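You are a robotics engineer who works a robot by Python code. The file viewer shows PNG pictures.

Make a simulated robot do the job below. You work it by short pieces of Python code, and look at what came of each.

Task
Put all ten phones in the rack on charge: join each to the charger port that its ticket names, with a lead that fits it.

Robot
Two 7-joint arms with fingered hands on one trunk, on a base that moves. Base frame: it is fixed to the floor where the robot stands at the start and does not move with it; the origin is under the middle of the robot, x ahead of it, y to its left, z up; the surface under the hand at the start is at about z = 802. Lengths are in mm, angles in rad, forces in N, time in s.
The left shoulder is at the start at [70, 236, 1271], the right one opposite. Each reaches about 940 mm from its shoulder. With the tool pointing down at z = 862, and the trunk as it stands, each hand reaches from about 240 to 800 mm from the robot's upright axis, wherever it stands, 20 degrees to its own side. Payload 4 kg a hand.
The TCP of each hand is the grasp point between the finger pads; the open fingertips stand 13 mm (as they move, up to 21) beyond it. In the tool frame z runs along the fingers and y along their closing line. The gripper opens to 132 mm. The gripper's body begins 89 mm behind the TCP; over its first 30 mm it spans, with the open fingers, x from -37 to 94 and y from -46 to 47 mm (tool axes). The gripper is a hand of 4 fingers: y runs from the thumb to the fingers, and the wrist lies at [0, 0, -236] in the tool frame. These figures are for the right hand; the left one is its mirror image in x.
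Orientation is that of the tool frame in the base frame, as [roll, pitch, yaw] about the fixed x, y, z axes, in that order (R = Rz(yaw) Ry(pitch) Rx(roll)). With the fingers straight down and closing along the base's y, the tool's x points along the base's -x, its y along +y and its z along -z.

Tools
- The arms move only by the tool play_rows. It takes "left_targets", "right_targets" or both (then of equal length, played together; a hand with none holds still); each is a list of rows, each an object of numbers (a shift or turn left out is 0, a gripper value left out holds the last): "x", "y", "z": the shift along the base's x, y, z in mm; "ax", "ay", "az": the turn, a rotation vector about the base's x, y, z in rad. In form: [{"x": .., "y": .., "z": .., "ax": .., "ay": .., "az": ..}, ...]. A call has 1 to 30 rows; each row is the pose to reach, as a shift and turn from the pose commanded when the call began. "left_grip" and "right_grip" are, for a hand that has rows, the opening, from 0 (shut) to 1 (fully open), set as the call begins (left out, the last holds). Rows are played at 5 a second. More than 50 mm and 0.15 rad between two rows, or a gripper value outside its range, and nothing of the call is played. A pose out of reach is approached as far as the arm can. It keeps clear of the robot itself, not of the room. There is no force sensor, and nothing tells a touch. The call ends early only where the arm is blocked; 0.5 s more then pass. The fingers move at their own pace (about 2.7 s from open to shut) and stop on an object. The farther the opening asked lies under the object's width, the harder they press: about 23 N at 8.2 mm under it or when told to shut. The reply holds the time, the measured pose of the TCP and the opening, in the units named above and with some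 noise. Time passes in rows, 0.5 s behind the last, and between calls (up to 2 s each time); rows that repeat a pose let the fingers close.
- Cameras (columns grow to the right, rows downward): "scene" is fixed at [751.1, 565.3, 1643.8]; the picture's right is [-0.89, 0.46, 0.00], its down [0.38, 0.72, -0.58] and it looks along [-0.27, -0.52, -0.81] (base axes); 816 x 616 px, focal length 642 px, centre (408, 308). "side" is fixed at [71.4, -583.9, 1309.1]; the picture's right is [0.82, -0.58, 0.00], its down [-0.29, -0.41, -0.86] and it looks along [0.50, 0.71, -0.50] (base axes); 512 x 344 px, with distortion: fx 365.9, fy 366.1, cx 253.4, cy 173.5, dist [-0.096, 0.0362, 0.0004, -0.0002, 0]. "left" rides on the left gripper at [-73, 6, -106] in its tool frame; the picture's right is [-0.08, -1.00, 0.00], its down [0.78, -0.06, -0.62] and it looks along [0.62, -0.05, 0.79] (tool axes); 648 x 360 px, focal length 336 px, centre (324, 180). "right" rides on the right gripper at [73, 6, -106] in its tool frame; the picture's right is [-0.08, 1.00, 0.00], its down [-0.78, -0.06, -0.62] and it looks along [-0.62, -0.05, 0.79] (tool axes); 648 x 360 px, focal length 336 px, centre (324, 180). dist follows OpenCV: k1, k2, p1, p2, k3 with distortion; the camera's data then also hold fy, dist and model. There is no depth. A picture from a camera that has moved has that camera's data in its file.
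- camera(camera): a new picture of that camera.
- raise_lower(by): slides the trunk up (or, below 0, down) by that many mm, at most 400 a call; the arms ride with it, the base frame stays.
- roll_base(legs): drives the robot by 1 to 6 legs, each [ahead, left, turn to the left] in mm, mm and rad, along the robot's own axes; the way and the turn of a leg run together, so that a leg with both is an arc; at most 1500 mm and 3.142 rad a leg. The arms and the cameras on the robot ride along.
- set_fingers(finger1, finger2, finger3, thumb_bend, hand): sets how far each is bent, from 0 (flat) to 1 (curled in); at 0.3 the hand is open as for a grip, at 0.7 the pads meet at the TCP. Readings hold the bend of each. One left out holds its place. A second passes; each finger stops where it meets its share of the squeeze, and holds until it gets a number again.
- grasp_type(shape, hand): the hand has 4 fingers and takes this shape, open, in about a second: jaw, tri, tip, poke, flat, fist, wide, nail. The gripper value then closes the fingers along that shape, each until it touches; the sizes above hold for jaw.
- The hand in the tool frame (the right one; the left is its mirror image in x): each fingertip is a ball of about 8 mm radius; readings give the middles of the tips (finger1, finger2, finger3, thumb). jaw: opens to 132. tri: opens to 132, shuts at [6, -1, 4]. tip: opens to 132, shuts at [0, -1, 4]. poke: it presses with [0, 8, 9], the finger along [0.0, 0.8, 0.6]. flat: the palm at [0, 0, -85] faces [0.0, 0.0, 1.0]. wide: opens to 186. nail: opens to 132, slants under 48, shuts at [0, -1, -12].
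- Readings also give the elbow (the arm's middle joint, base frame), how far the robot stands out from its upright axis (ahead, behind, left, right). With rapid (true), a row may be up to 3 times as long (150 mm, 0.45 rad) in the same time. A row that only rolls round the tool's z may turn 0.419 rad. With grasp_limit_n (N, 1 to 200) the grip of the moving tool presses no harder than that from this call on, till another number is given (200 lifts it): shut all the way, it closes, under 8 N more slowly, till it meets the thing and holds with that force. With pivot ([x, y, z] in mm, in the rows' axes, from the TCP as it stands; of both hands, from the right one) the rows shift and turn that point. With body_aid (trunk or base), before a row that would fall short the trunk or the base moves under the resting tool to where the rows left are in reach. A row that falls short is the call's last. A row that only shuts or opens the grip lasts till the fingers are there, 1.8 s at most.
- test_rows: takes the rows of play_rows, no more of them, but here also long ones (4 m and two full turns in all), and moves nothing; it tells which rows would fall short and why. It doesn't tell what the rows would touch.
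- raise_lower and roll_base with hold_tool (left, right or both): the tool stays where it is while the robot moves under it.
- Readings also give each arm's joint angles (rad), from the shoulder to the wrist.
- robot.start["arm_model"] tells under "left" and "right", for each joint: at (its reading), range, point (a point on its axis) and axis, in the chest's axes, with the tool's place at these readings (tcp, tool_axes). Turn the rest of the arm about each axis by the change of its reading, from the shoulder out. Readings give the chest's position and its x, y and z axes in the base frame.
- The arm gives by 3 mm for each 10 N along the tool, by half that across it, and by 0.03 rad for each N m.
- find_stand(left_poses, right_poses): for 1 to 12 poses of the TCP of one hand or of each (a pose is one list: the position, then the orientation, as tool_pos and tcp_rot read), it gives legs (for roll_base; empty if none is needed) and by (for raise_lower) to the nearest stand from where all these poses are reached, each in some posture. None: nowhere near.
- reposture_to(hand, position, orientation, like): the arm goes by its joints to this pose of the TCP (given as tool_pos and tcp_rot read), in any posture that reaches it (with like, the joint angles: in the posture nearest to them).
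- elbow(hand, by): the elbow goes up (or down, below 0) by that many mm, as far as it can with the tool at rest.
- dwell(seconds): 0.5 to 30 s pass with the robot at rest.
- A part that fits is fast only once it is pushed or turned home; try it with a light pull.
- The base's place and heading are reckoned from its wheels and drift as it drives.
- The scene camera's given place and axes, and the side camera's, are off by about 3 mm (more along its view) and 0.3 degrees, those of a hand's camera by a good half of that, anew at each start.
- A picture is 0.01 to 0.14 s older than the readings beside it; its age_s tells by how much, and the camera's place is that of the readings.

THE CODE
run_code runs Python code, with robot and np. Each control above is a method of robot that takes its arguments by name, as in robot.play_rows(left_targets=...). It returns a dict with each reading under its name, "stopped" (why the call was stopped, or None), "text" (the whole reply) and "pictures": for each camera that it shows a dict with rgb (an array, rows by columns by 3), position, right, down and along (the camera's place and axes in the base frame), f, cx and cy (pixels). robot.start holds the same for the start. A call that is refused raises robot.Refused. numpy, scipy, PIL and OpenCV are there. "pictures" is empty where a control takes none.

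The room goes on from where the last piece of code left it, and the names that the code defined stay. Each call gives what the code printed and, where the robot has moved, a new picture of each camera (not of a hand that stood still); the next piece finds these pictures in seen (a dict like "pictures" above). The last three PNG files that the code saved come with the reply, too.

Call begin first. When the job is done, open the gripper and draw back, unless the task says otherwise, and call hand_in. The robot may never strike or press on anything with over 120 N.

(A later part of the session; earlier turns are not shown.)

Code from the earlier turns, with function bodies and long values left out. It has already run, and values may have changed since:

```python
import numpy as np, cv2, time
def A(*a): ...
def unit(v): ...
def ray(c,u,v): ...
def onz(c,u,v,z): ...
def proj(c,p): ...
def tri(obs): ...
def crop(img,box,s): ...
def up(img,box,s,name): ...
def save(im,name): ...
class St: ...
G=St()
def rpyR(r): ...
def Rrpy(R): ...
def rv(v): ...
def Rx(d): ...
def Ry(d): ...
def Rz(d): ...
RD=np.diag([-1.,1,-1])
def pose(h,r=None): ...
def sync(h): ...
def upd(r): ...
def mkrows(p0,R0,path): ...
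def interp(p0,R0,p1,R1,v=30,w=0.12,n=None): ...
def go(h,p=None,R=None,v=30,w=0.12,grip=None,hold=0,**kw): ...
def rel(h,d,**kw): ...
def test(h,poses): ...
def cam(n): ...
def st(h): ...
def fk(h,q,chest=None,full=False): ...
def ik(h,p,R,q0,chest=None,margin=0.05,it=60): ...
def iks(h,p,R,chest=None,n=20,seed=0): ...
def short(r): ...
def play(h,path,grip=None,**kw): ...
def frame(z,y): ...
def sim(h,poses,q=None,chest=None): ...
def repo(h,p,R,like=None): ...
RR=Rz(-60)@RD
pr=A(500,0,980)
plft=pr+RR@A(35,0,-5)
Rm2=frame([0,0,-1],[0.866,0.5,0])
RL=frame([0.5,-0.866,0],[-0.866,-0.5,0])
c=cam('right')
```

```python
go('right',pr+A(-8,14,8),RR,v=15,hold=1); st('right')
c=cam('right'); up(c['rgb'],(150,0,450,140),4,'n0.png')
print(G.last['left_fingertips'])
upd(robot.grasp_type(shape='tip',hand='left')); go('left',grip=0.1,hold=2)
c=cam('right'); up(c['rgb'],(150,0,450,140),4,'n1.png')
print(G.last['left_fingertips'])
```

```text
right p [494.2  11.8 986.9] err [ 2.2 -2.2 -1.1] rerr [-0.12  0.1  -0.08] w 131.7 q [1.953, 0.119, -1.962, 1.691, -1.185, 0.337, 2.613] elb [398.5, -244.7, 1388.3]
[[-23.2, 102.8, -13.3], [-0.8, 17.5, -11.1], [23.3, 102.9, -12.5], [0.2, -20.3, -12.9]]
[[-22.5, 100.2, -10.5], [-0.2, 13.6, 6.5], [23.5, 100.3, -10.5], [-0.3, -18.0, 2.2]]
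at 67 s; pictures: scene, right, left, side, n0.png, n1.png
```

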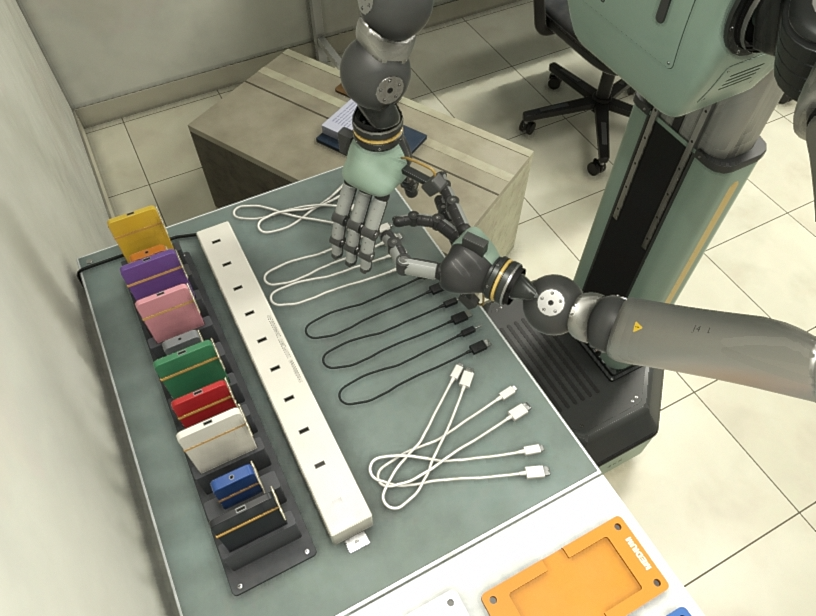

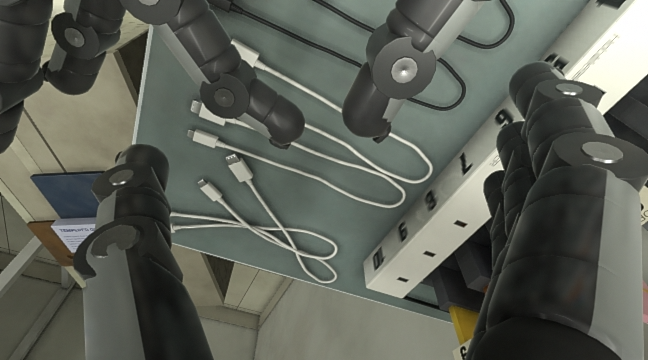

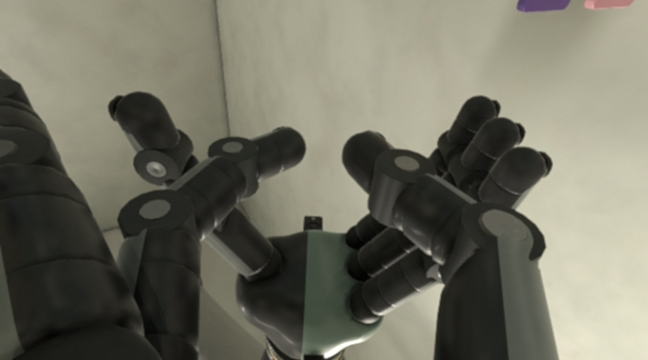

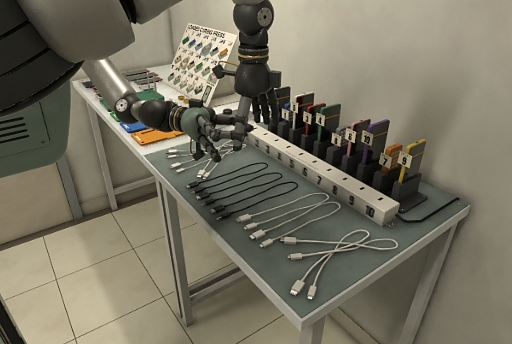

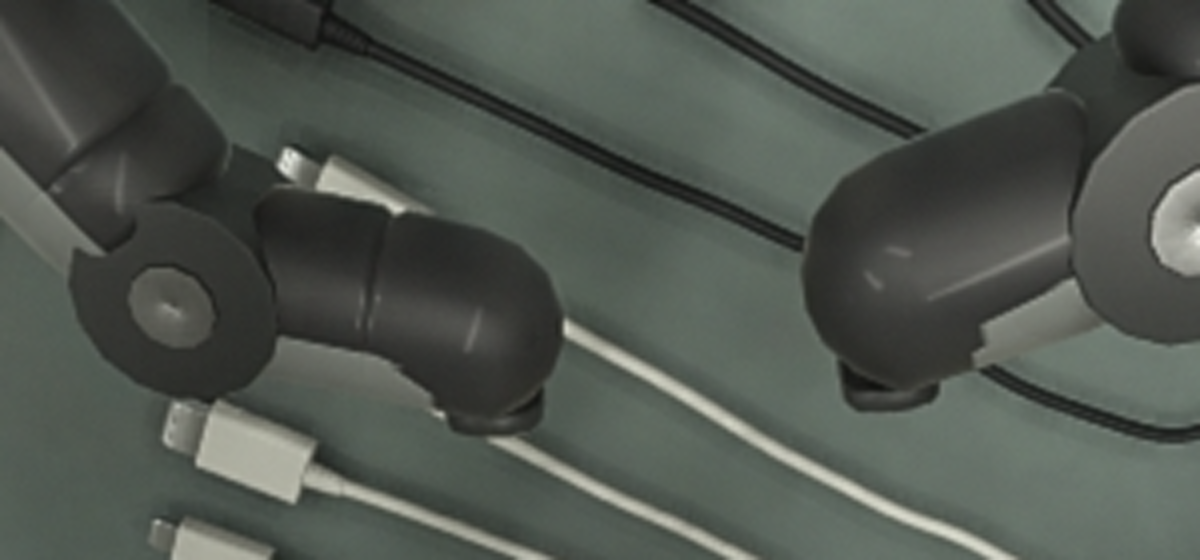

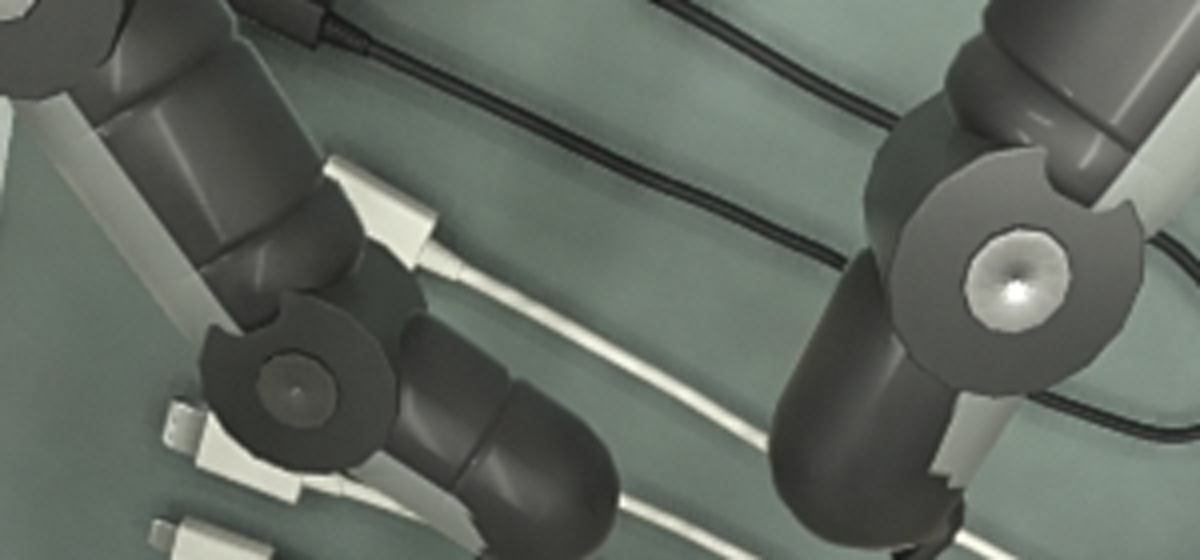

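```python
go('right',pr+A(0,0,60),RR,v=25)
go('right',[440,-200,1000],RD,v=40)
go('left',[480,200,985],RL,v=40)
go('left',[440,380,1000],Rz(120)@RD,v=40,grip=1)
upd(robot.grasp_type(shape='tip',hand='right'))
r=upd(robot.raise_lower(by=100)); sync('left'); sync('right')
r=upd(robot.roll_base(legs=[[120,0,0]])); sync('left'); sync('right')
print(r['text'])
print(test('right',[([780,y,1020],RD) for y in [-200,-100,0,100,200]]))
```

```text
t: 80.0
left_tool_pos: [562.6, 380.0, 1099.8]
left_tcp_rot: [3.138, 0.0, -1.048]
left_width: 131.8
left_shape: tip
left_bend: [0.01, 0.3, 0.01, 0.3]
left_fingertips: [[-23.0, 101.4, -11.1], [0.5, 74.3, 4.3], [23.5, 100.3, -10.5], [-0.7, -76.5, 3.9]]
left_joint angles: [2.147, 1.182, -2.133, 2.047, -1.456, 0.175, -0.236]
left_elbow: [331.8, 546.1, 1443.0]
right_tool_pos: [563.3, -199.4, 1098.5]
right_tcp_rot: [-3.141, -0.005, 3.141]
right_width: 132.1
right_shape: tip
right_bend: [0.01, 0.29, 0.02, 0.3]
right_fingertips: [[22.8, 102.0, -11.7], [-0.6, 75.7, 6.8], [-22.2, 101.3, -11.0], [-0.1, -75.3, 4.0]]
right_joint angles: [2.189, 0.684, -2.211, 2.173, -1.127, 0.264, 1.396]
right_elbow: [433.4, -434.3, 1521.1]
trunk travel left (down, up): [-850.0, 90.0]
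robot x, y, heading: [118.5, -1.6, 0.005]
stands out: [524.0, 288.0, 627.0, 515.0]
chest position: [126.6, -0.3, 1370.5]
chest axes: [[1.0, 0.0019, -0.0047], [-0.0019, 1.0, -0.0006], [0.0047, 0.0006, 1.0]]
right hand would fall short: row 4, 5 (row 4: joint 2, 3 at its end (1 is at the shoulder); short by 31.0 mm and 0.0 rad; no clear posture reaches the last pose from here; it does with the base 71.0 mm ahead and 71.0 to the left; it does with the tool turned by [0.367, -0.367, 0.0] rad about the base axes; with body_aid the robot looks for a place from which the rows are in reach)
right fingertips at the last pose, as now bent (base frame): [[755.0, 301.0, 1032.0], [778.0, 274.0, 1014.0], [801.0, 300.0, 1031.0], [779.0, 124.0, 1016.0]]
at 80 s; pictures: scene, right, left, side
```

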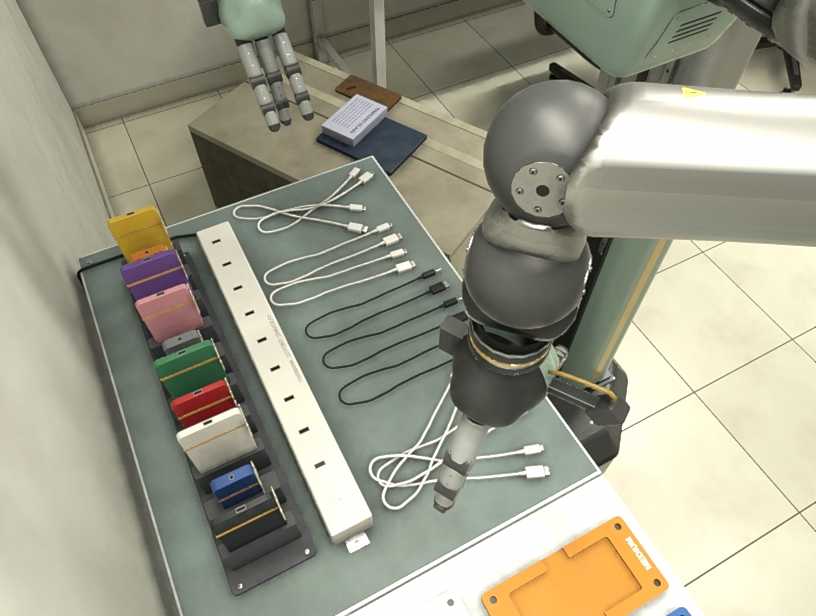

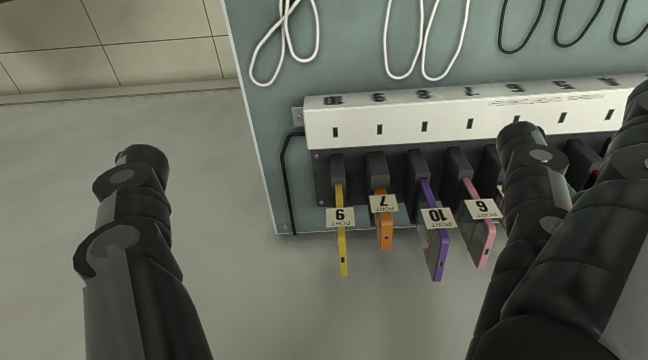

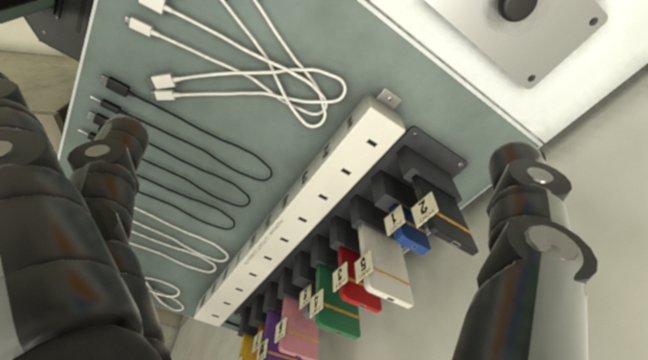

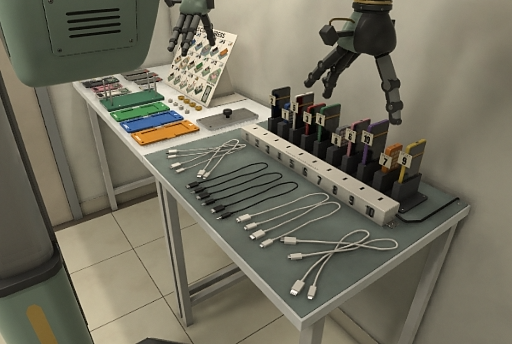

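```python
CAL={'right':[],'left':[]}
def shot(h,tag=''):
    c=cam(h); c['cmd']=G.cmd[h]; c['q']=A(G.last[h+'_joint angles']); c['tag']=tag
    c['chest']=(A(G.last['chest position']),A(G.last['chest axes'])); return c
def rot180(im): return np.ascontiguousarray(im[::-1,::-1])
go('right',[700,-170,1040],RD,v=40)
for y in [-170,-60,30]:
    go('right',[770,y,1010],RD,v=30,hold=2); st('right')
    c=shot('right'); CAL['right'].append(c)
    up(rot180(c['rgb']),(100,60,560,360),3,f'p{y}.png')
```

```text
right p [ 768.3 -172.1 1012.2] err [-1.7 -2.1  2.2] rerr [ 0.09 -0.11  0.09] w 132.1 q [1.799, 0.284, -2.224, 1.197, -1.084, 0.408, 0.944] elb [527.8, -306.6, 1431.3]
right p [ 768.3  -60.8 1011.6] err [-1.7 -0.8  1.6] rerr [ 0.09 -0.11  0.09] w 132.1 q [1.74, 0.045, -2.157, 1.028, -1.14, 0.433, 1.031] elb [536.7, -224.4, 1411.8]
right p [ 767.1   27.7 1010.5] err [-2.9 -2.3  0.5] rerr [ 0.09 -0.11  0.09] w 132.1 q [1.686, -0.215, -2.187, 0.745, -1.183, 0.536, 1.033] elb [523.1, -138.0, 1389.1]
at 86 s; pictures: scene, right, side, p-170.png, p-60.png, p30.png
```

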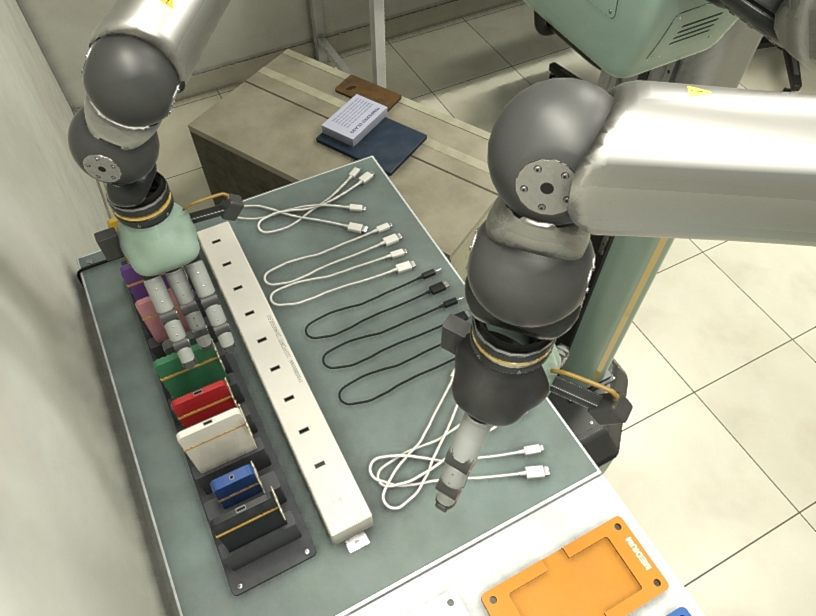

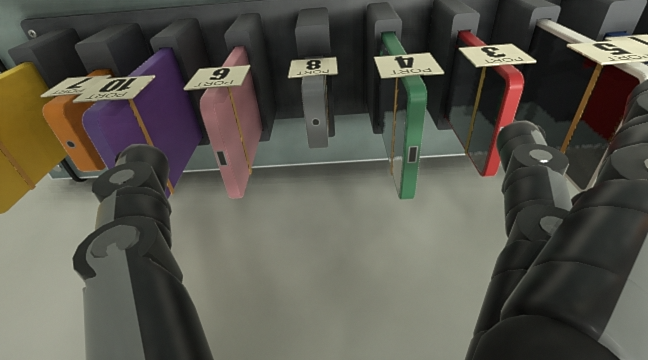

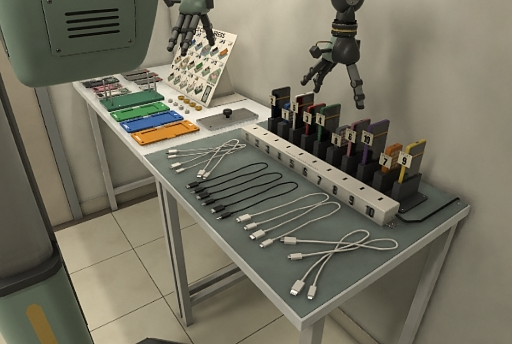

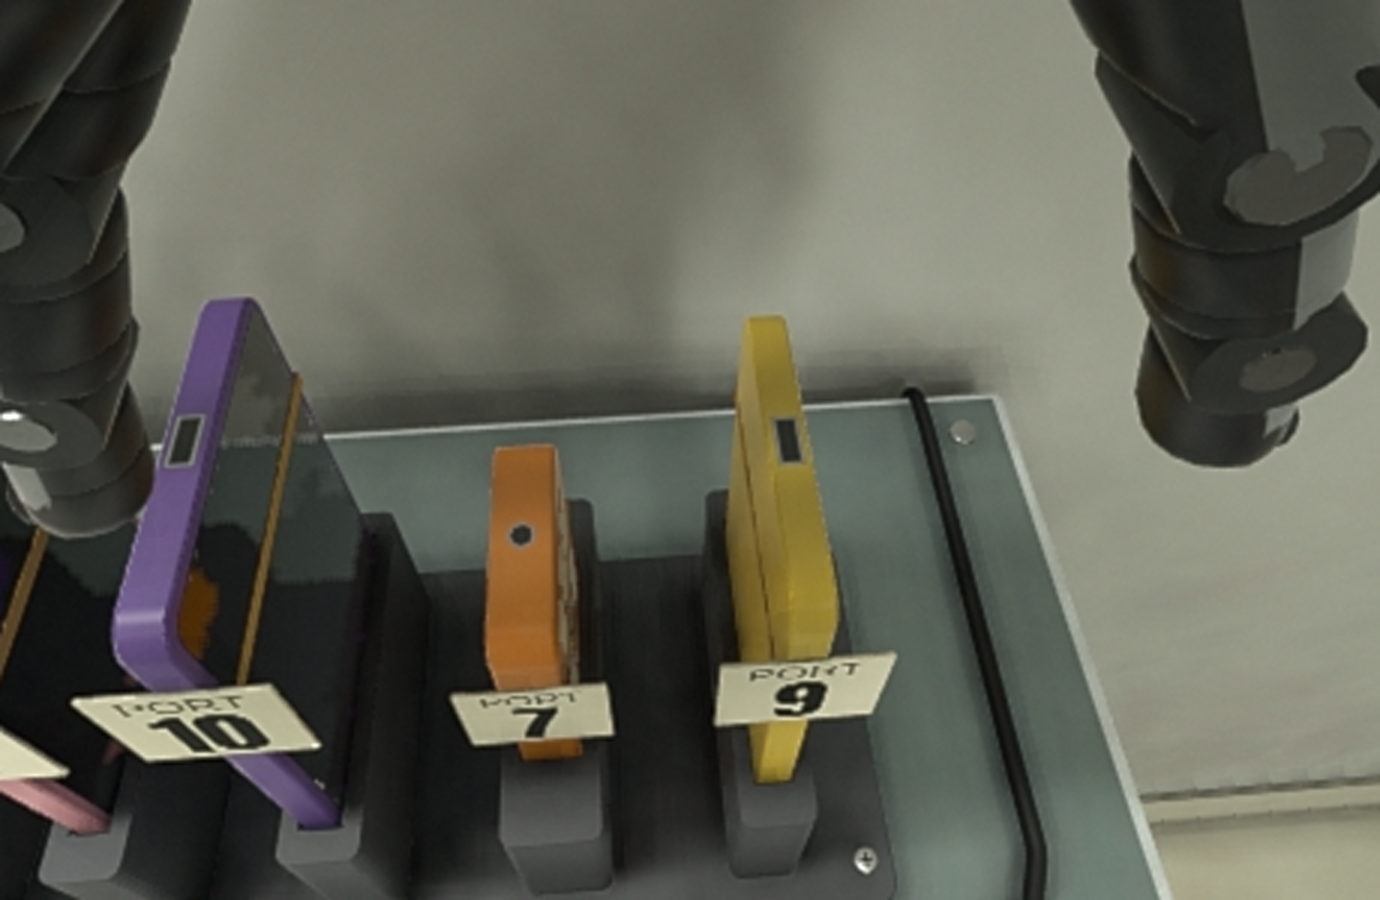

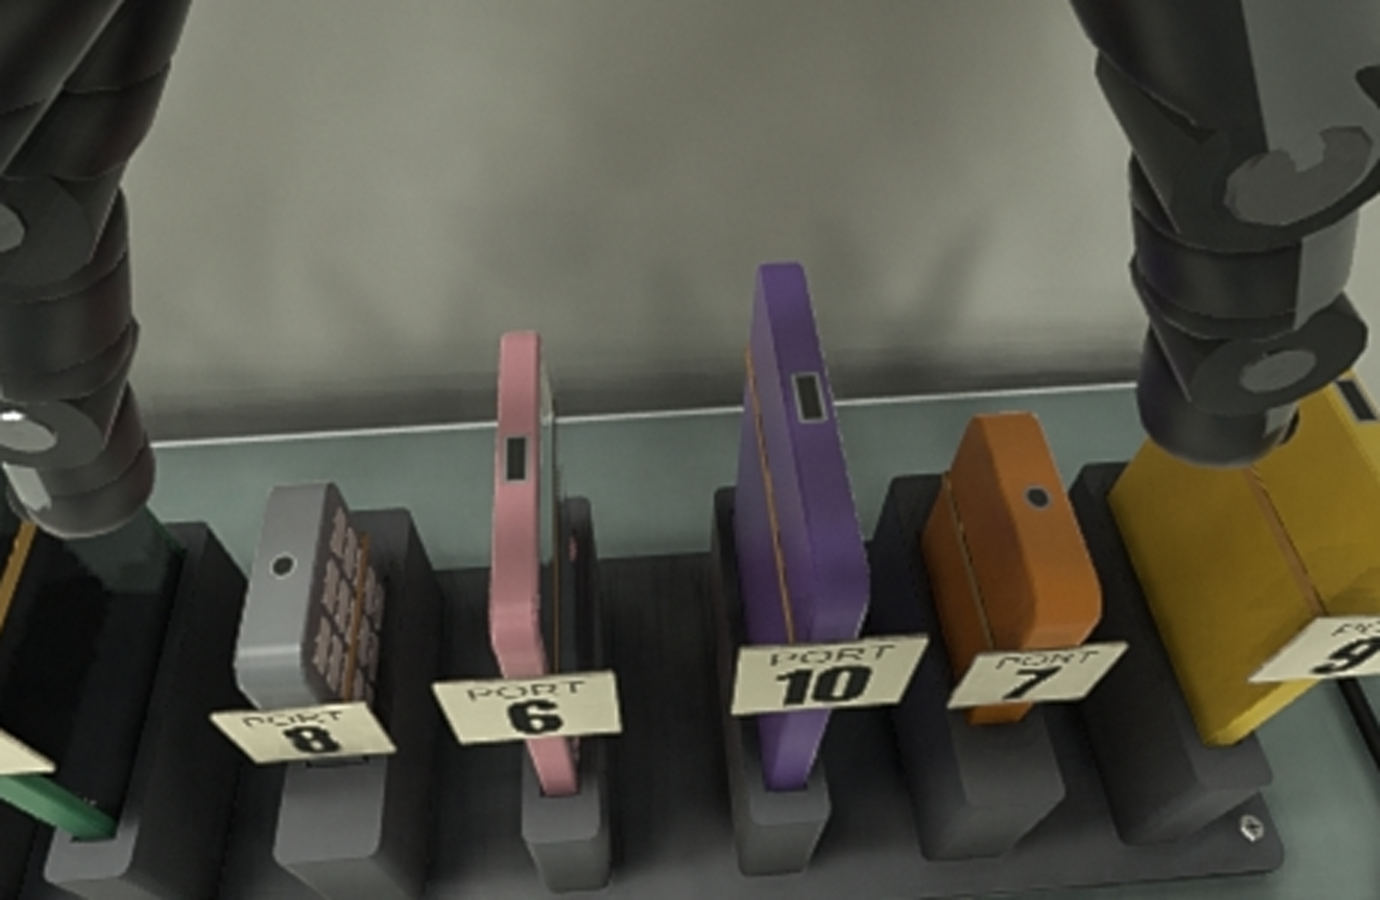

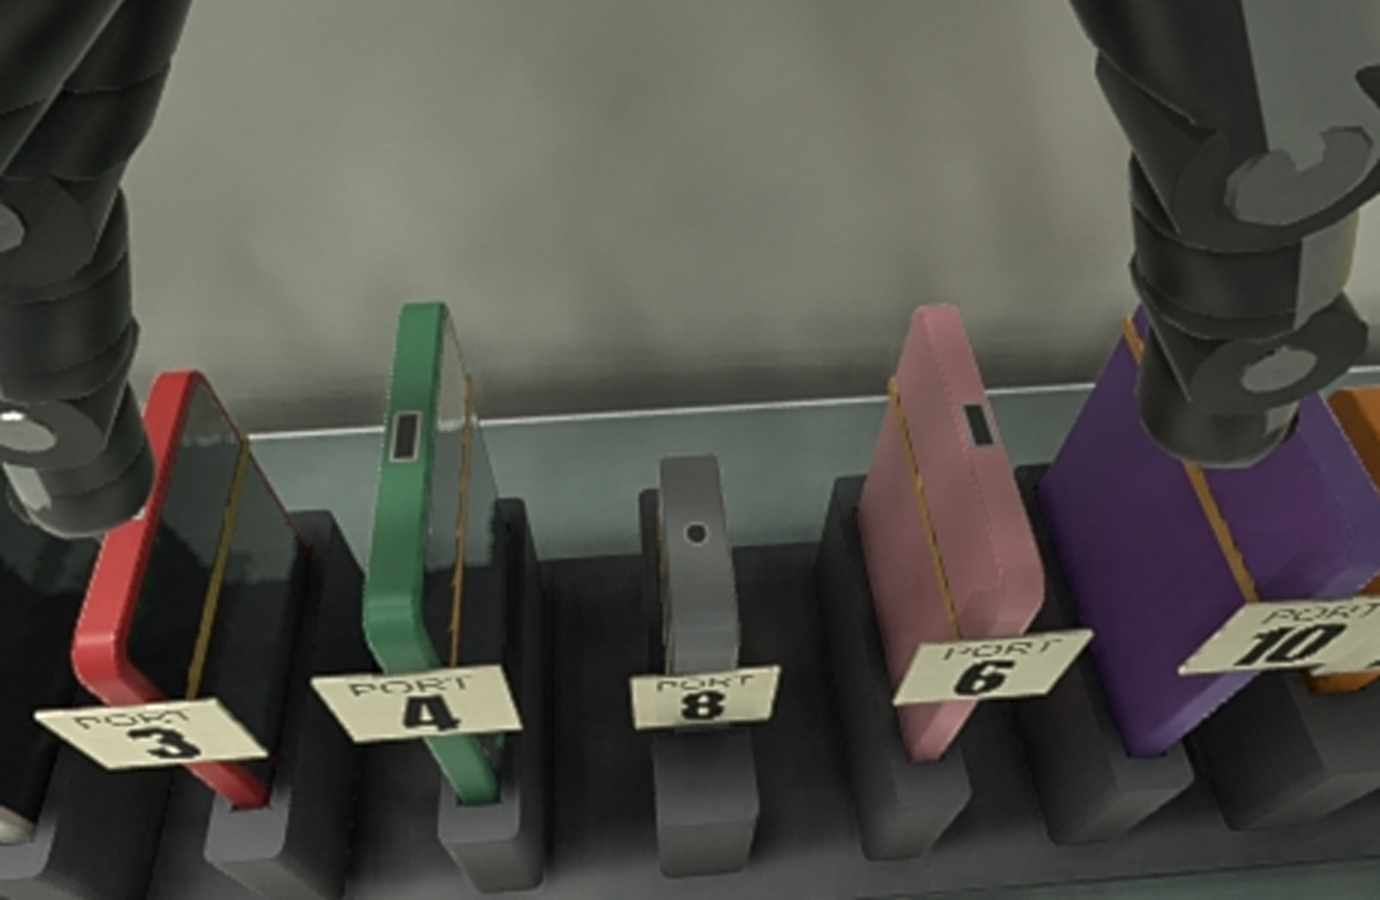

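```python
def tiltF(d): return Ry(-d)   # fingers tilt forward (+x)
views=[([700,0,1040],RD),([660,60,910],RD),([660,-60,910],RD),([660,-170,910],RD),([640,-150,920],Ry(20)@RD),([640,-100,930],Ry(-25)@RD),
([610,-100,930],Rz(40)@RD),([610,-60,930],Rz(-40)@RD),([700,-60,1030],Rz(-30)@RD),([740,-100,1030],Ry(-20)@RD),([740,-100,1030],Rz(35)@Rx(15)@RD),([740,120,1030],Rx(20)@Ry(-25)@RD),([740,200,1030],Rx(25)@Ry(-30)@RD),([620,180,930],Rx(25)@Ry(-15)@RD),([560,-100,1000],RD)]
go('left',[480,450,1050],Rz(150)@RD,v=40)
print(test('right',views))
```

```text
!! right_elbow: [525.7, -134.5, 1391.2]
left joints allow a turn about the tool's z of: [2.967, -2.967]
trunk travel left (down, up): [-850.0, 90.0]
robot x, y, heading: [118.4, -1.6, 0.005]
stands out: [699.0, 288.0, 656.0, 302.0]
chest position: [125.8, 2.2, 1375.6]
chest axes: [[1.0, 0.0019, -0.0037], [-0.0019, 1.0, -0.002], [0.0037, 0.002, 1.0]]
Traceback (most recent call last):
  File "code18", line 5, in <module>
    go('left',[480,450,1050],Rz(150)@RD,v=40)
    ~~^^^^^^^^^^^^^^^^^^^^^^^^^^^^^^^^^^^^^^^
RuntimeError: move fell short or was stopped
at 88 s; pictures: scene, left, side
```

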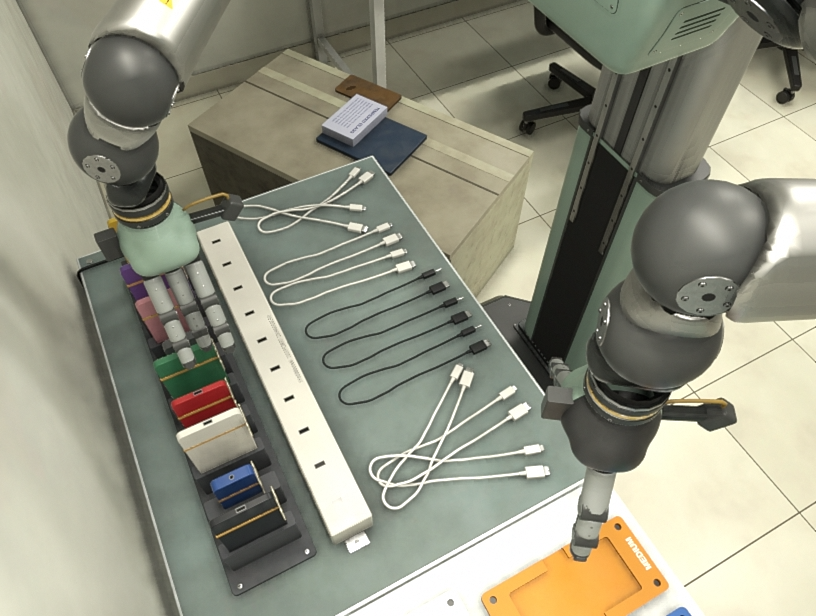

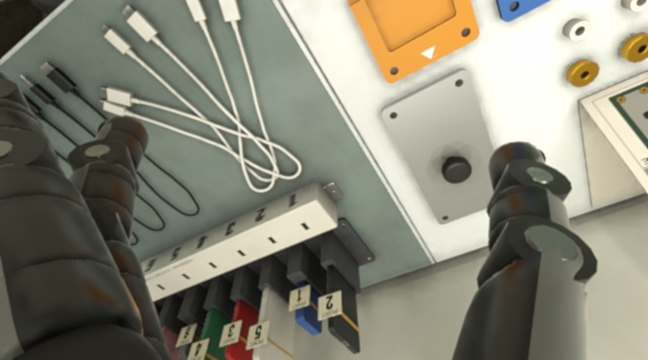

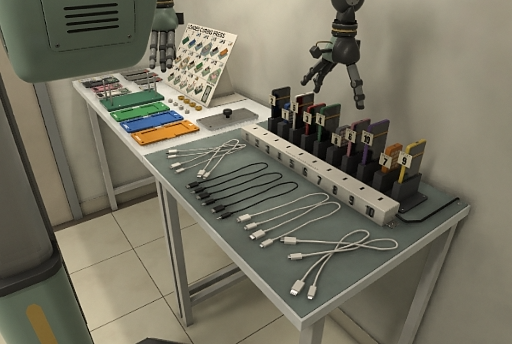

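```python
print(G.last['text']); print(short(G.last))
print(test('right',views))
```

```text
t: 87.8
left_tool_pos: [490.4, 438.2, 1057.7]
left_tcp_rot: [3.141, 0.004, -0.608]
left_width: 131.8
left_shape: tip
left_bend: [0.01, 0.3, 0.01, 0.3]
left_fingertips: [[-23.0, 101.4, -11.1], [0.5, 74.3, 4.3], [23.3, 102.0, -11.4], [-0.7, -76.5, 3.9]]
left_joint angles: [2.381, 1.466, -2.44, 2.161, -1.48, 0.026, 0.051]
left_elbow: [242.8, 577.3, 1398.7]
left hand out of reach, approached as far as the arm can: row 5 (row 5: joint 3, 5 at its end (1 is at the shoulder); short by 18.0 mm and 0.087 rad)
right_tool_pos: [767.2, 28.0, 1010.1]
right_tcp_rot: [3.14, 0.002, -3.14]
right_width: 132.1
right_shape: tip
right_bend: [0.01, 0.29, 0.01, 0.3]
right_fingertips: [[22.8, 102.0, -11.7], [-0.6, 75.7, 6.8], [-23.4, 102.2, -10.6], [-0.1, -75.3, 4.0]]
right_joint angles: [1.676, -0.22, -2.194, 0.735, -1.176, 0.536, 1.031]
right_elbow: [525.7, -134.5, 1391.2]
left joints allow a turn about the tool's z of: [2.967, -2.967]
trunk travel left (down, up): [-850.0, 90.0]
robot x, y, heading: [118.4, -1.6, 0.005]
stands out: [699.0, 288.0, 656.0, 302.0]
chest position: [125.8, 2.2, 1375.6]
chest axes: [[1.0, 0.0019, -0.0037], [-0.0019, 1.0, -0.002], [0.0037, 0.002, 1.0]]
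[('left hand out of reach, approached as far as the arm can', 'row 5 (row 5: joint 3, 5 at its end (1 is at the shoulder); short by 18.0 mm and 0.087 rad)')]
every row is in reach
right fingertips at the last pose, as now bent (base frame): [[535.0, 1.0, 1012.0], [558.0, -26.0, 994.0], [581.0, 1.0, 1011.0], [559.0, -176.0, 996.0]]
at 88 s; pictures: scene, side
```

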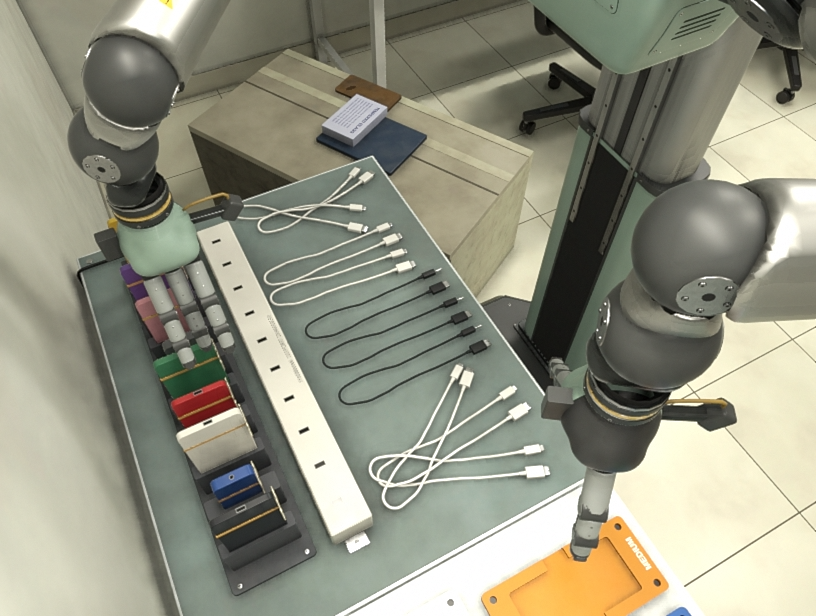

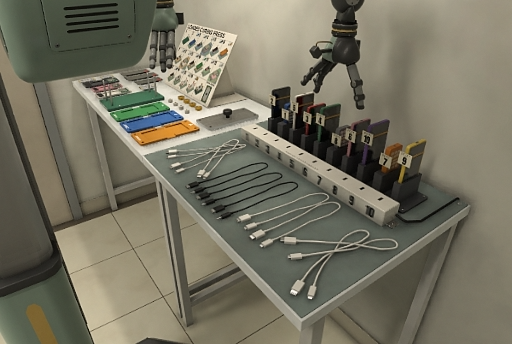

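```python
for p,R in views:
    go('right',p,R,v=35,hold=3); c=shot('right'); CAL['right'].append(c); st('right')
def sheet(ims,cols,s=0.5):
    ims=[cv2.resize(i,None,fx=s,fy=s,interpolation=cv2.INTER_AREA if s<1 else cv2.INTER_CUBIC) for i in ims]
    h=max(i.shape[0] for i in ims); w=max(i.shape[1] for i in ims); rows=-(-len(ims)//cols)
    out=np.zeros((rows*h,cols*w,3),np.uint8)
    for k,i in enumerate(ims): out[k//cols*h:k//cols*h+i.shape[0],k%cols*w:k%cols*w+i.shape[1]]=i
    return out
save(sheet([rot180(c['rgb']) for c in CAL['right'][3:]],3,0.75),'cal.png')
```

```text
right p [ 698.5   -2.7 1039.1] err [-1.5 -2.7 -0.9] rerr [ 0.02 -0.11  0.09] w 132.1 q [1.766, 0.075, -1.972, 1.314, -1.239, 0.281, 1.248] elb [534.5, -234.0, 1431.8]
right p [657.4  58.4 909.8] err [-2.6 -1.6 -0.2] rerr [ 0.02 -0.11  0.09] w 132.1 q [1.527, -0.103, -2.053, 1.164, -1.107, 0.138, 1.312] elb [529.9, -171.3, 1344.1]
right p [659.  -62.1 910.8] err [-1.  -2.1  0.8] rerr [ 0.09 -0.11  0.09] w 132.1 q [1.585, 0.211, -2.101, 1.457, -1.042, 0.068, 1.264] elb [534.4, -281.0, 1365.7]
right p [ 659.4 -170.9  911.3] err [-0.6 -0.9  1.3] rerr [ 0.09 -0.11  0.09] w 132.1 q [1.627, 0.463, -2.157, 1.578, -1.004, 0.042, 1.115] elb [513.2, -365.5, 1375.8]
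right p [ 638.7 -152.2  920.4] err [-1.3 -2.2  0.4] rerr [-0.03 -0.    0.16] w 132.1 q [1.583, 0.253, -2.189, 1.21, -1.194, 0.503, 0.946] elb [536.1, -295.9, 1363.7]
right p [ 638.7 -100.4  930.2] err [-1.3 -0.4  0.2] rerr [ 0.03 -0.38 -0.02] w 132.1 q [1.616, 0.386, -2.171, 1.943, -0.967, -0.606, 1.485] elb [521.7, -341.8, 1373.0]
right p [ 607.9 -101.9  932.1] err [-2.1 -1.9  2.1] rerr [-0.07 -0.06  0.14] w 132.1 q [1.686, 0.347, -2.162, 1.756, -1.007, 0.007, 0.679] elb [525.6, -325.5, 1396.5]
right p [608.8 -60.8 930.5] err [-1.2 -0.8  0.5] rerr [-0.14 -0.11 -0.14] w 132.1 q [1.525, 0.312, -1.92, 1.667, -1.213, -0.082, 2.049] elb [529.5, -316.9, 1350.3]
right p [ 699.4  -61.7 1031.3] err [-0.6 -1.7  1.3] rerr [ 0.28 -0.16  0.06] w 132.1 q [1.733, 0.229, -1.946, 1.401, -1.255, 0.209, 1.702] elb [534.0, -286.1, 1423.6]
right p [ 739.1 -101.1 1029.9] err [-0.9 -1.1 -0.1] rerr [-0.25 -0.28  0.12] w 132.1 q [1.829, 0.365, -2.094, 1.684, -1.025, -0.152, 1.299] elb [518.5, -333.3, 1445.4]
right p [ 739.4 -100.9 1029.6] err [-0.6 -0.9 -0.4] rerr [ 0.26  0.11 -0.24] w 132.1 q [1.801, 0.253, -2.222, 1.176, -0.977, 0.67, 0.41] elb [527.1, -297.4, 1436.1]
right p [ 738.4  118.8 1030.4] err [-1.6 -1.2  0.4] rerr [-0.1  -0.19 -0.05] w 132.1 q [1.641, 0.105, -1.897, 1.501, -0.85, -0.297, 1.436] elb [534.4, -241.0, 1389.5]
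right p [ 738.2  199.4 1029.9] err [-1.8 -0.6 -0.1] rerr [-0.06  0.03  0.01] w 132.1 q [1.588, -0.063, -1.901, 1.374, -0.771, -0.4, 1.489] elb [534.0, -182.1, 1372.4]
right p [617.9 180.1 932. ] err [-2.1  0.1  2. ] rerr [-0.07 -0.01 -0.06] w 132.1 q [1.447, 0.017, -1.957, 1.557, -0.721, -0.36, 1.489] elb [532.4, -212.4, 1317.8]
right p [ 556.6 -100.5 1000. ] err [-3.4 -0.5  0. ] rerr [-0.03 -0.29  0.26] w 132.1 q [1.765, 0.45, -2.007, 2.028, -1.178, -0.002, 1.539] elb [513.0, -360.8, 1424.5]
at 118 s; pictures: scene, right, side, cal.png
```

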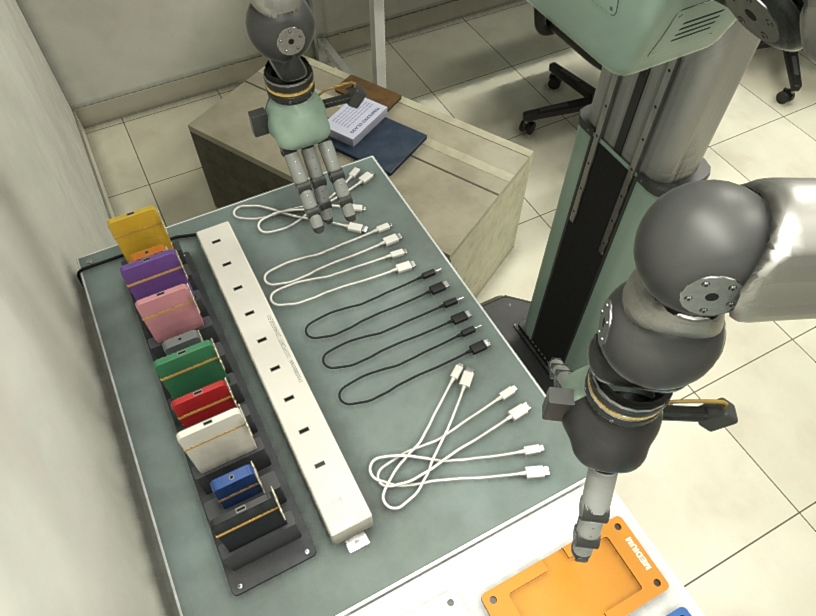

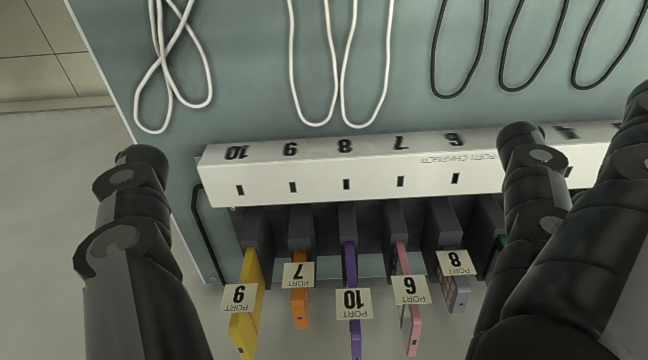

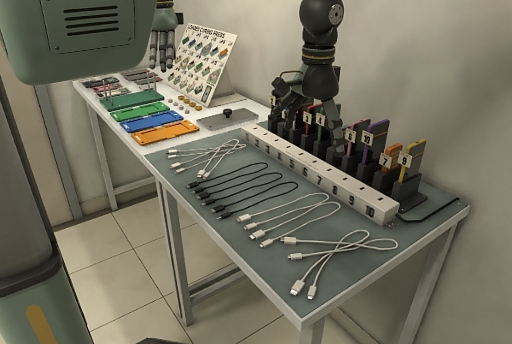

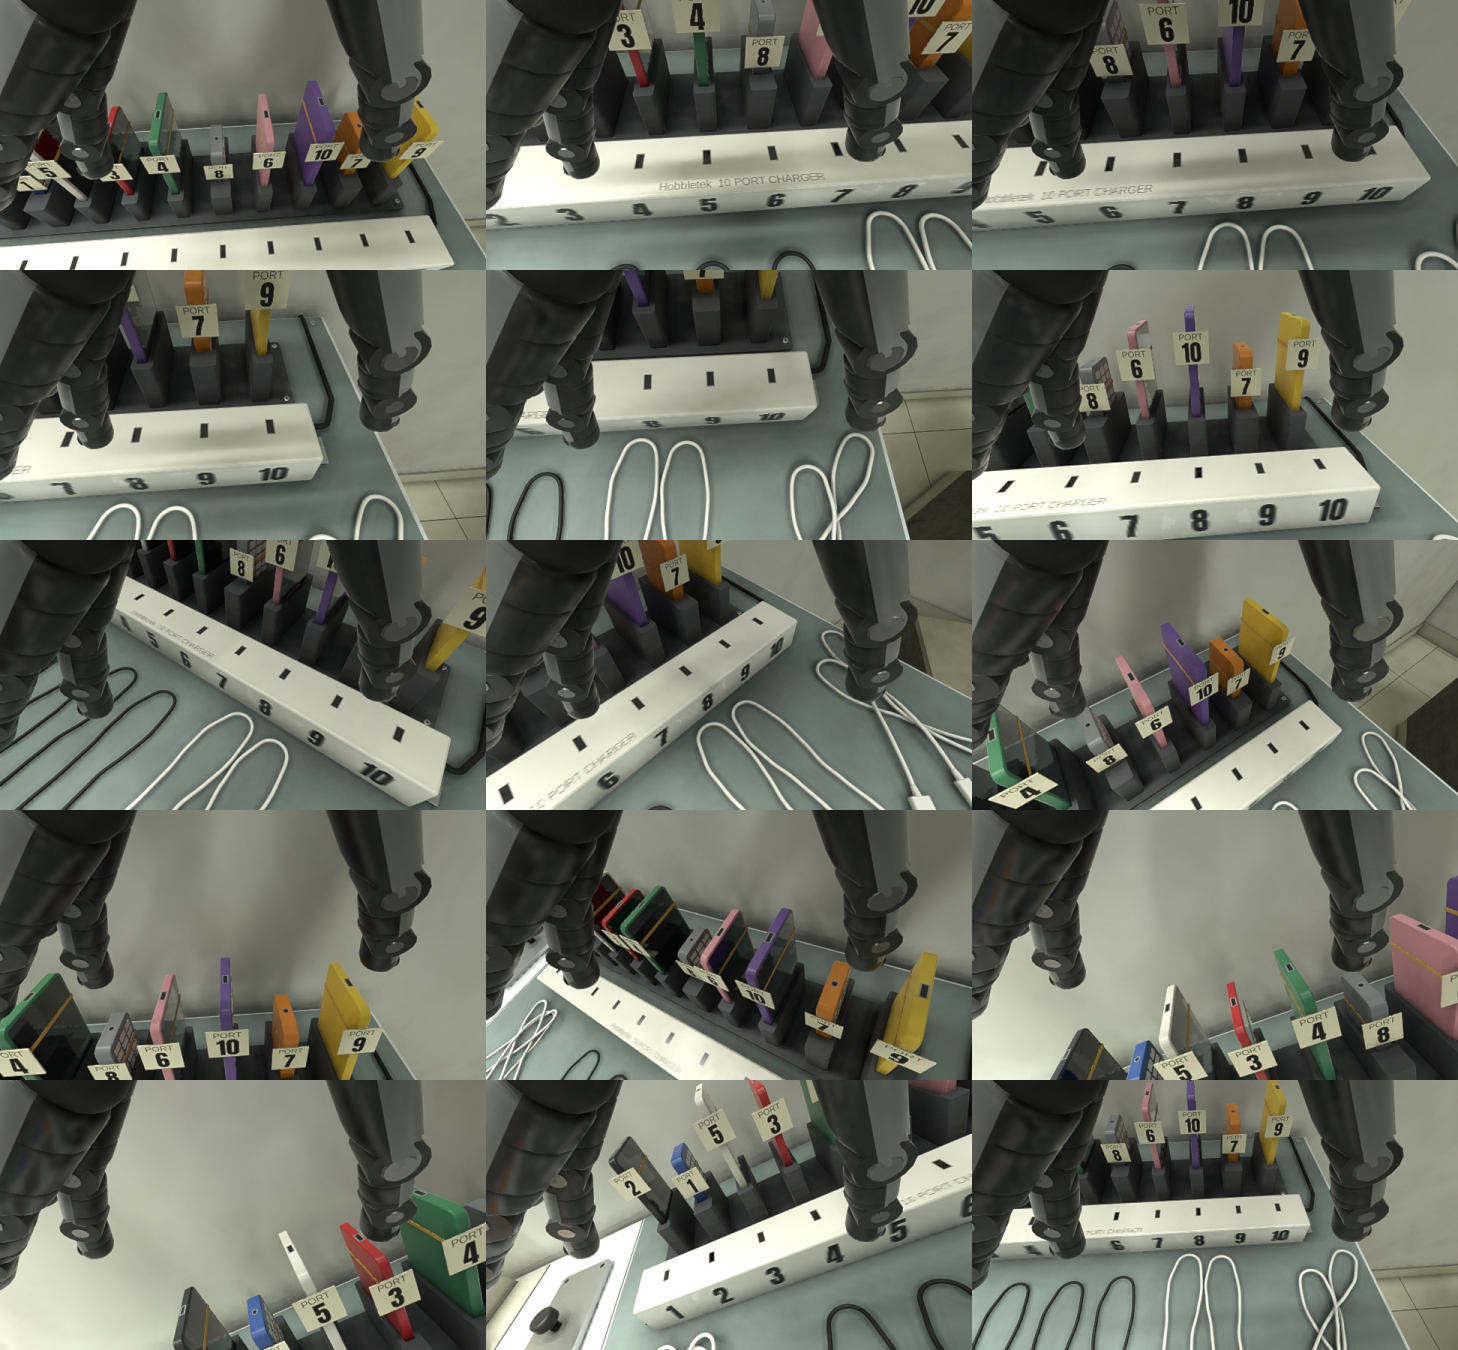

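```python
go('right',[560,-300,1000],RD,v=40)
RDL=Rz(180)@RD
lviews=[([600,330,1040],RDL),([770,270,1015],RDL),([770,170,1015],RDL),([770,70,1015],RDL),([700,100,1040],RDL),([660,60,910],RDL),([660,160,910],RDL),([660,260,910],RDL),([640,240,920],Ry(20)@RDL),([640,190,930],Ry(-25)@RDL),
([610,190,930],Rz(-40)@RDL),([610,150,930],Rz(40)@RDL),([700,150,1030],Rz(30)@RDL),([740,190,1030],Ry(-20)@RDL),([740,190,1030],Rz(-35)@Rx(-15)@RDL),([740,-60,1030],Rx(-20)@Ry(-25)@RDL),([620,-90,930],Rx(-25)@Ry(-15)@RDL),([560,190,1000],RDL)]
tx=test('left',lviews); print(tx)
assert tx.startswith('every row')
for p,R in lviews:
    go('left',p,R,v=35,hold=3); c=shot('left'); CAL['left'].append(c); st('left')
save(sheet([rot180(c['rgb']) for c in CAL['left']],3,0.75),'cal.png')
```

```text
every row is in reach
left fingertips at the last pose, as now bent (base frame): [[538.0, 89.0, 1010.0], [561.0, 116.0, 994.0], [584.0, 88.0, 1010.0], [560.0, 266.0, 995.0]]
left p [ 602.6  330.7 1039.8] err [ 2.6  0.7 -0.2] rerr [ 0.09 -0.23  0.4 ] w 131.8 q [1.998, 0.96, -2.231, 1.939, -1.203, 0.112, 0.925] elb [396.9, 506.1, 1451.8]
left p [ 772.4  269.4 1013.6] err [ 2.4 -0.6 -1.4] rerr [ 0.21 -0.23  0.4 ] w 131.8 q [1.763, 0.461, -2.175, 1.162, -1.15, 0.351, 0.728] elb [510.6, 368.1, 1421.6]
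left p [ 772.   169.6 1015.1] err [ 2.  -0.4  0.1] rerr [ 0.21 -0.23  0.4 ] w 131.8 q [1.724, 0.293, -2.089, 1.127, -1.194, 0.325, 0.864] elb [529.3, 308.3, 1414.4]
left p [ 773.1   69.6 1016. ] err [ 3.1 -0.4  1. ] rerr [ 0.21 -0.23  0.4 ] w 131.8 q [1.695, 0.066, -2.073, 0.983, -1.215, 0.365, 0.956] elb [535.7, 233.4, 1410.5]
left p [ 702.9   98.7 1038.2] err [ 2.9 -1.3 -1.8] rerr [ 0.21 -0.23  0.4 ] w 131.8 q [1.782, 0.309, -1.986, 1.466, -1.241, 0.227, 1.159] elb [526.0, 314.5, 1435.5]
left p [660.7  61.2 908.1] err [ 0.7  1.2 -1.9] rerr [ 0.21 -0.23  0.4 ] w 131.8 q [1.548, 0.216, -2.047, 1.433, -1.091, 0.035, 1.234] elb [534.0, 284.6, 1351.9]
left p [658.6 162.2 910.3] err [-1.4  2.2  0.3] rerr [ 0.21 -0.23  0.4 ] w 131.8 q [1.566, 0.457, -2.087, 1.553, -1.049, -0.003, 1.1] elb [512.8, 366.7, 1366.6]
left p [661.6 261.  909.1] err [ 1.6  1.  -0.9] rerr [ 0.09 -0.23  0.4 ] w 131.8 q [1.6, 0.653, -2.149, 1.567, -1.007, 0.017, 0.918] elb [484.4, 427.2, 1377.5]
left p [641.  240.  920.7] err [1.  0.  0.7] rerr [ 0.3  -0.35  0.18] w 131.8 q [1.559, 0.415, -2.171, 1.203, -1.246, 0.442, 0.771] elb [517.1, 352.8, 1361.9]
left p [641.  190.1 928.9] err [ 1.   0.1 -1.1] rerr [ 0.08 -0.38  0.55] w 131.8 q [1.58, 0.689, -2.162, 2.004, -0.857, -0.646, 1.183] elb [474.9, 436.7, 1368.3]
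left p [609.9 190.  929.7] err [-0.1  0.  -0.3] rerr [ 0.13 -0.26  0.29] w 131.8 q [1.651, 0.585, -2.149, 1.796, -1.035, -0.054, 0.483] elb [494.1, 404.2, 1390.8]
left p [612.  149.6 929. ] err [ 2.  -0.4 -1. ] rerr [0.41 0.19 0.45] w 131.8 q [1.508, 0.534, -1.927, 1.74, -1.201, -0.12, 1.895] elb [501.6, 389.9, 1349.1]
left p [ 700.4  151.4 1029. ] err [ 0.4  1.4 -1. ] rerr [-0.04 -0.22  0.42] w 131.8 q [1.745, 0.431, -1.984, 1.501, -1.237, 0.176, 1.597] elb [513.8, 352.4, 1426.4]
left p [ 741.1  190.8 1028.6] err [ 1.1  0.8 -1.4] rerr [ 0.03 -0.11  0.13] w 131.8 q [1.813, 0.59, -2.114, 1.742, -0.986, -0.19, 1.122] elb [489.0, 406.3, 1442.1]
left p [ 741.2  191.6 1029.4] err [ 1.2  1.6 -0.6] rerr [-0.04 -0.18  0.45] w 131.8 q [1.768, 0.414, -2.194, 1.168, -1.07, 0.627, 0.204] elb [516.2, 350.6, 1434.0]
left p [ 739.4  -57.9 1028. ] err [-0.6  2.1 -2. ] rerr [-0.02 -0.1   0.49] w 131.8 q [1.566, 0.281, -1.831, 1.604, -0.864, -0.358, 1.321] elb [532.4, 304.1, 1375.4]
left p [618.6 -90.3 928. ] err [-1.4 -0.3 -2. ] rerr [0.26 0.25 0.37] w 131.8 q [1.377, 0.283, -1.906, 1.733, -0.716, -0.424, 1.332] elb [524.7, 307.3, 1309.6]
left p [559.9 190.9 998.5] err [-0.1  0.9 -1.5] rerr [ 0.02 -0.06  0.57] w 131.8 q [1.709, 0.714, -1.995, 2.065, -1.227, -0.068, 1.323] elb [473.0, 439.5, 1412.6]
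at 157 s; pictures: scene, right, left, side, cal.png
```

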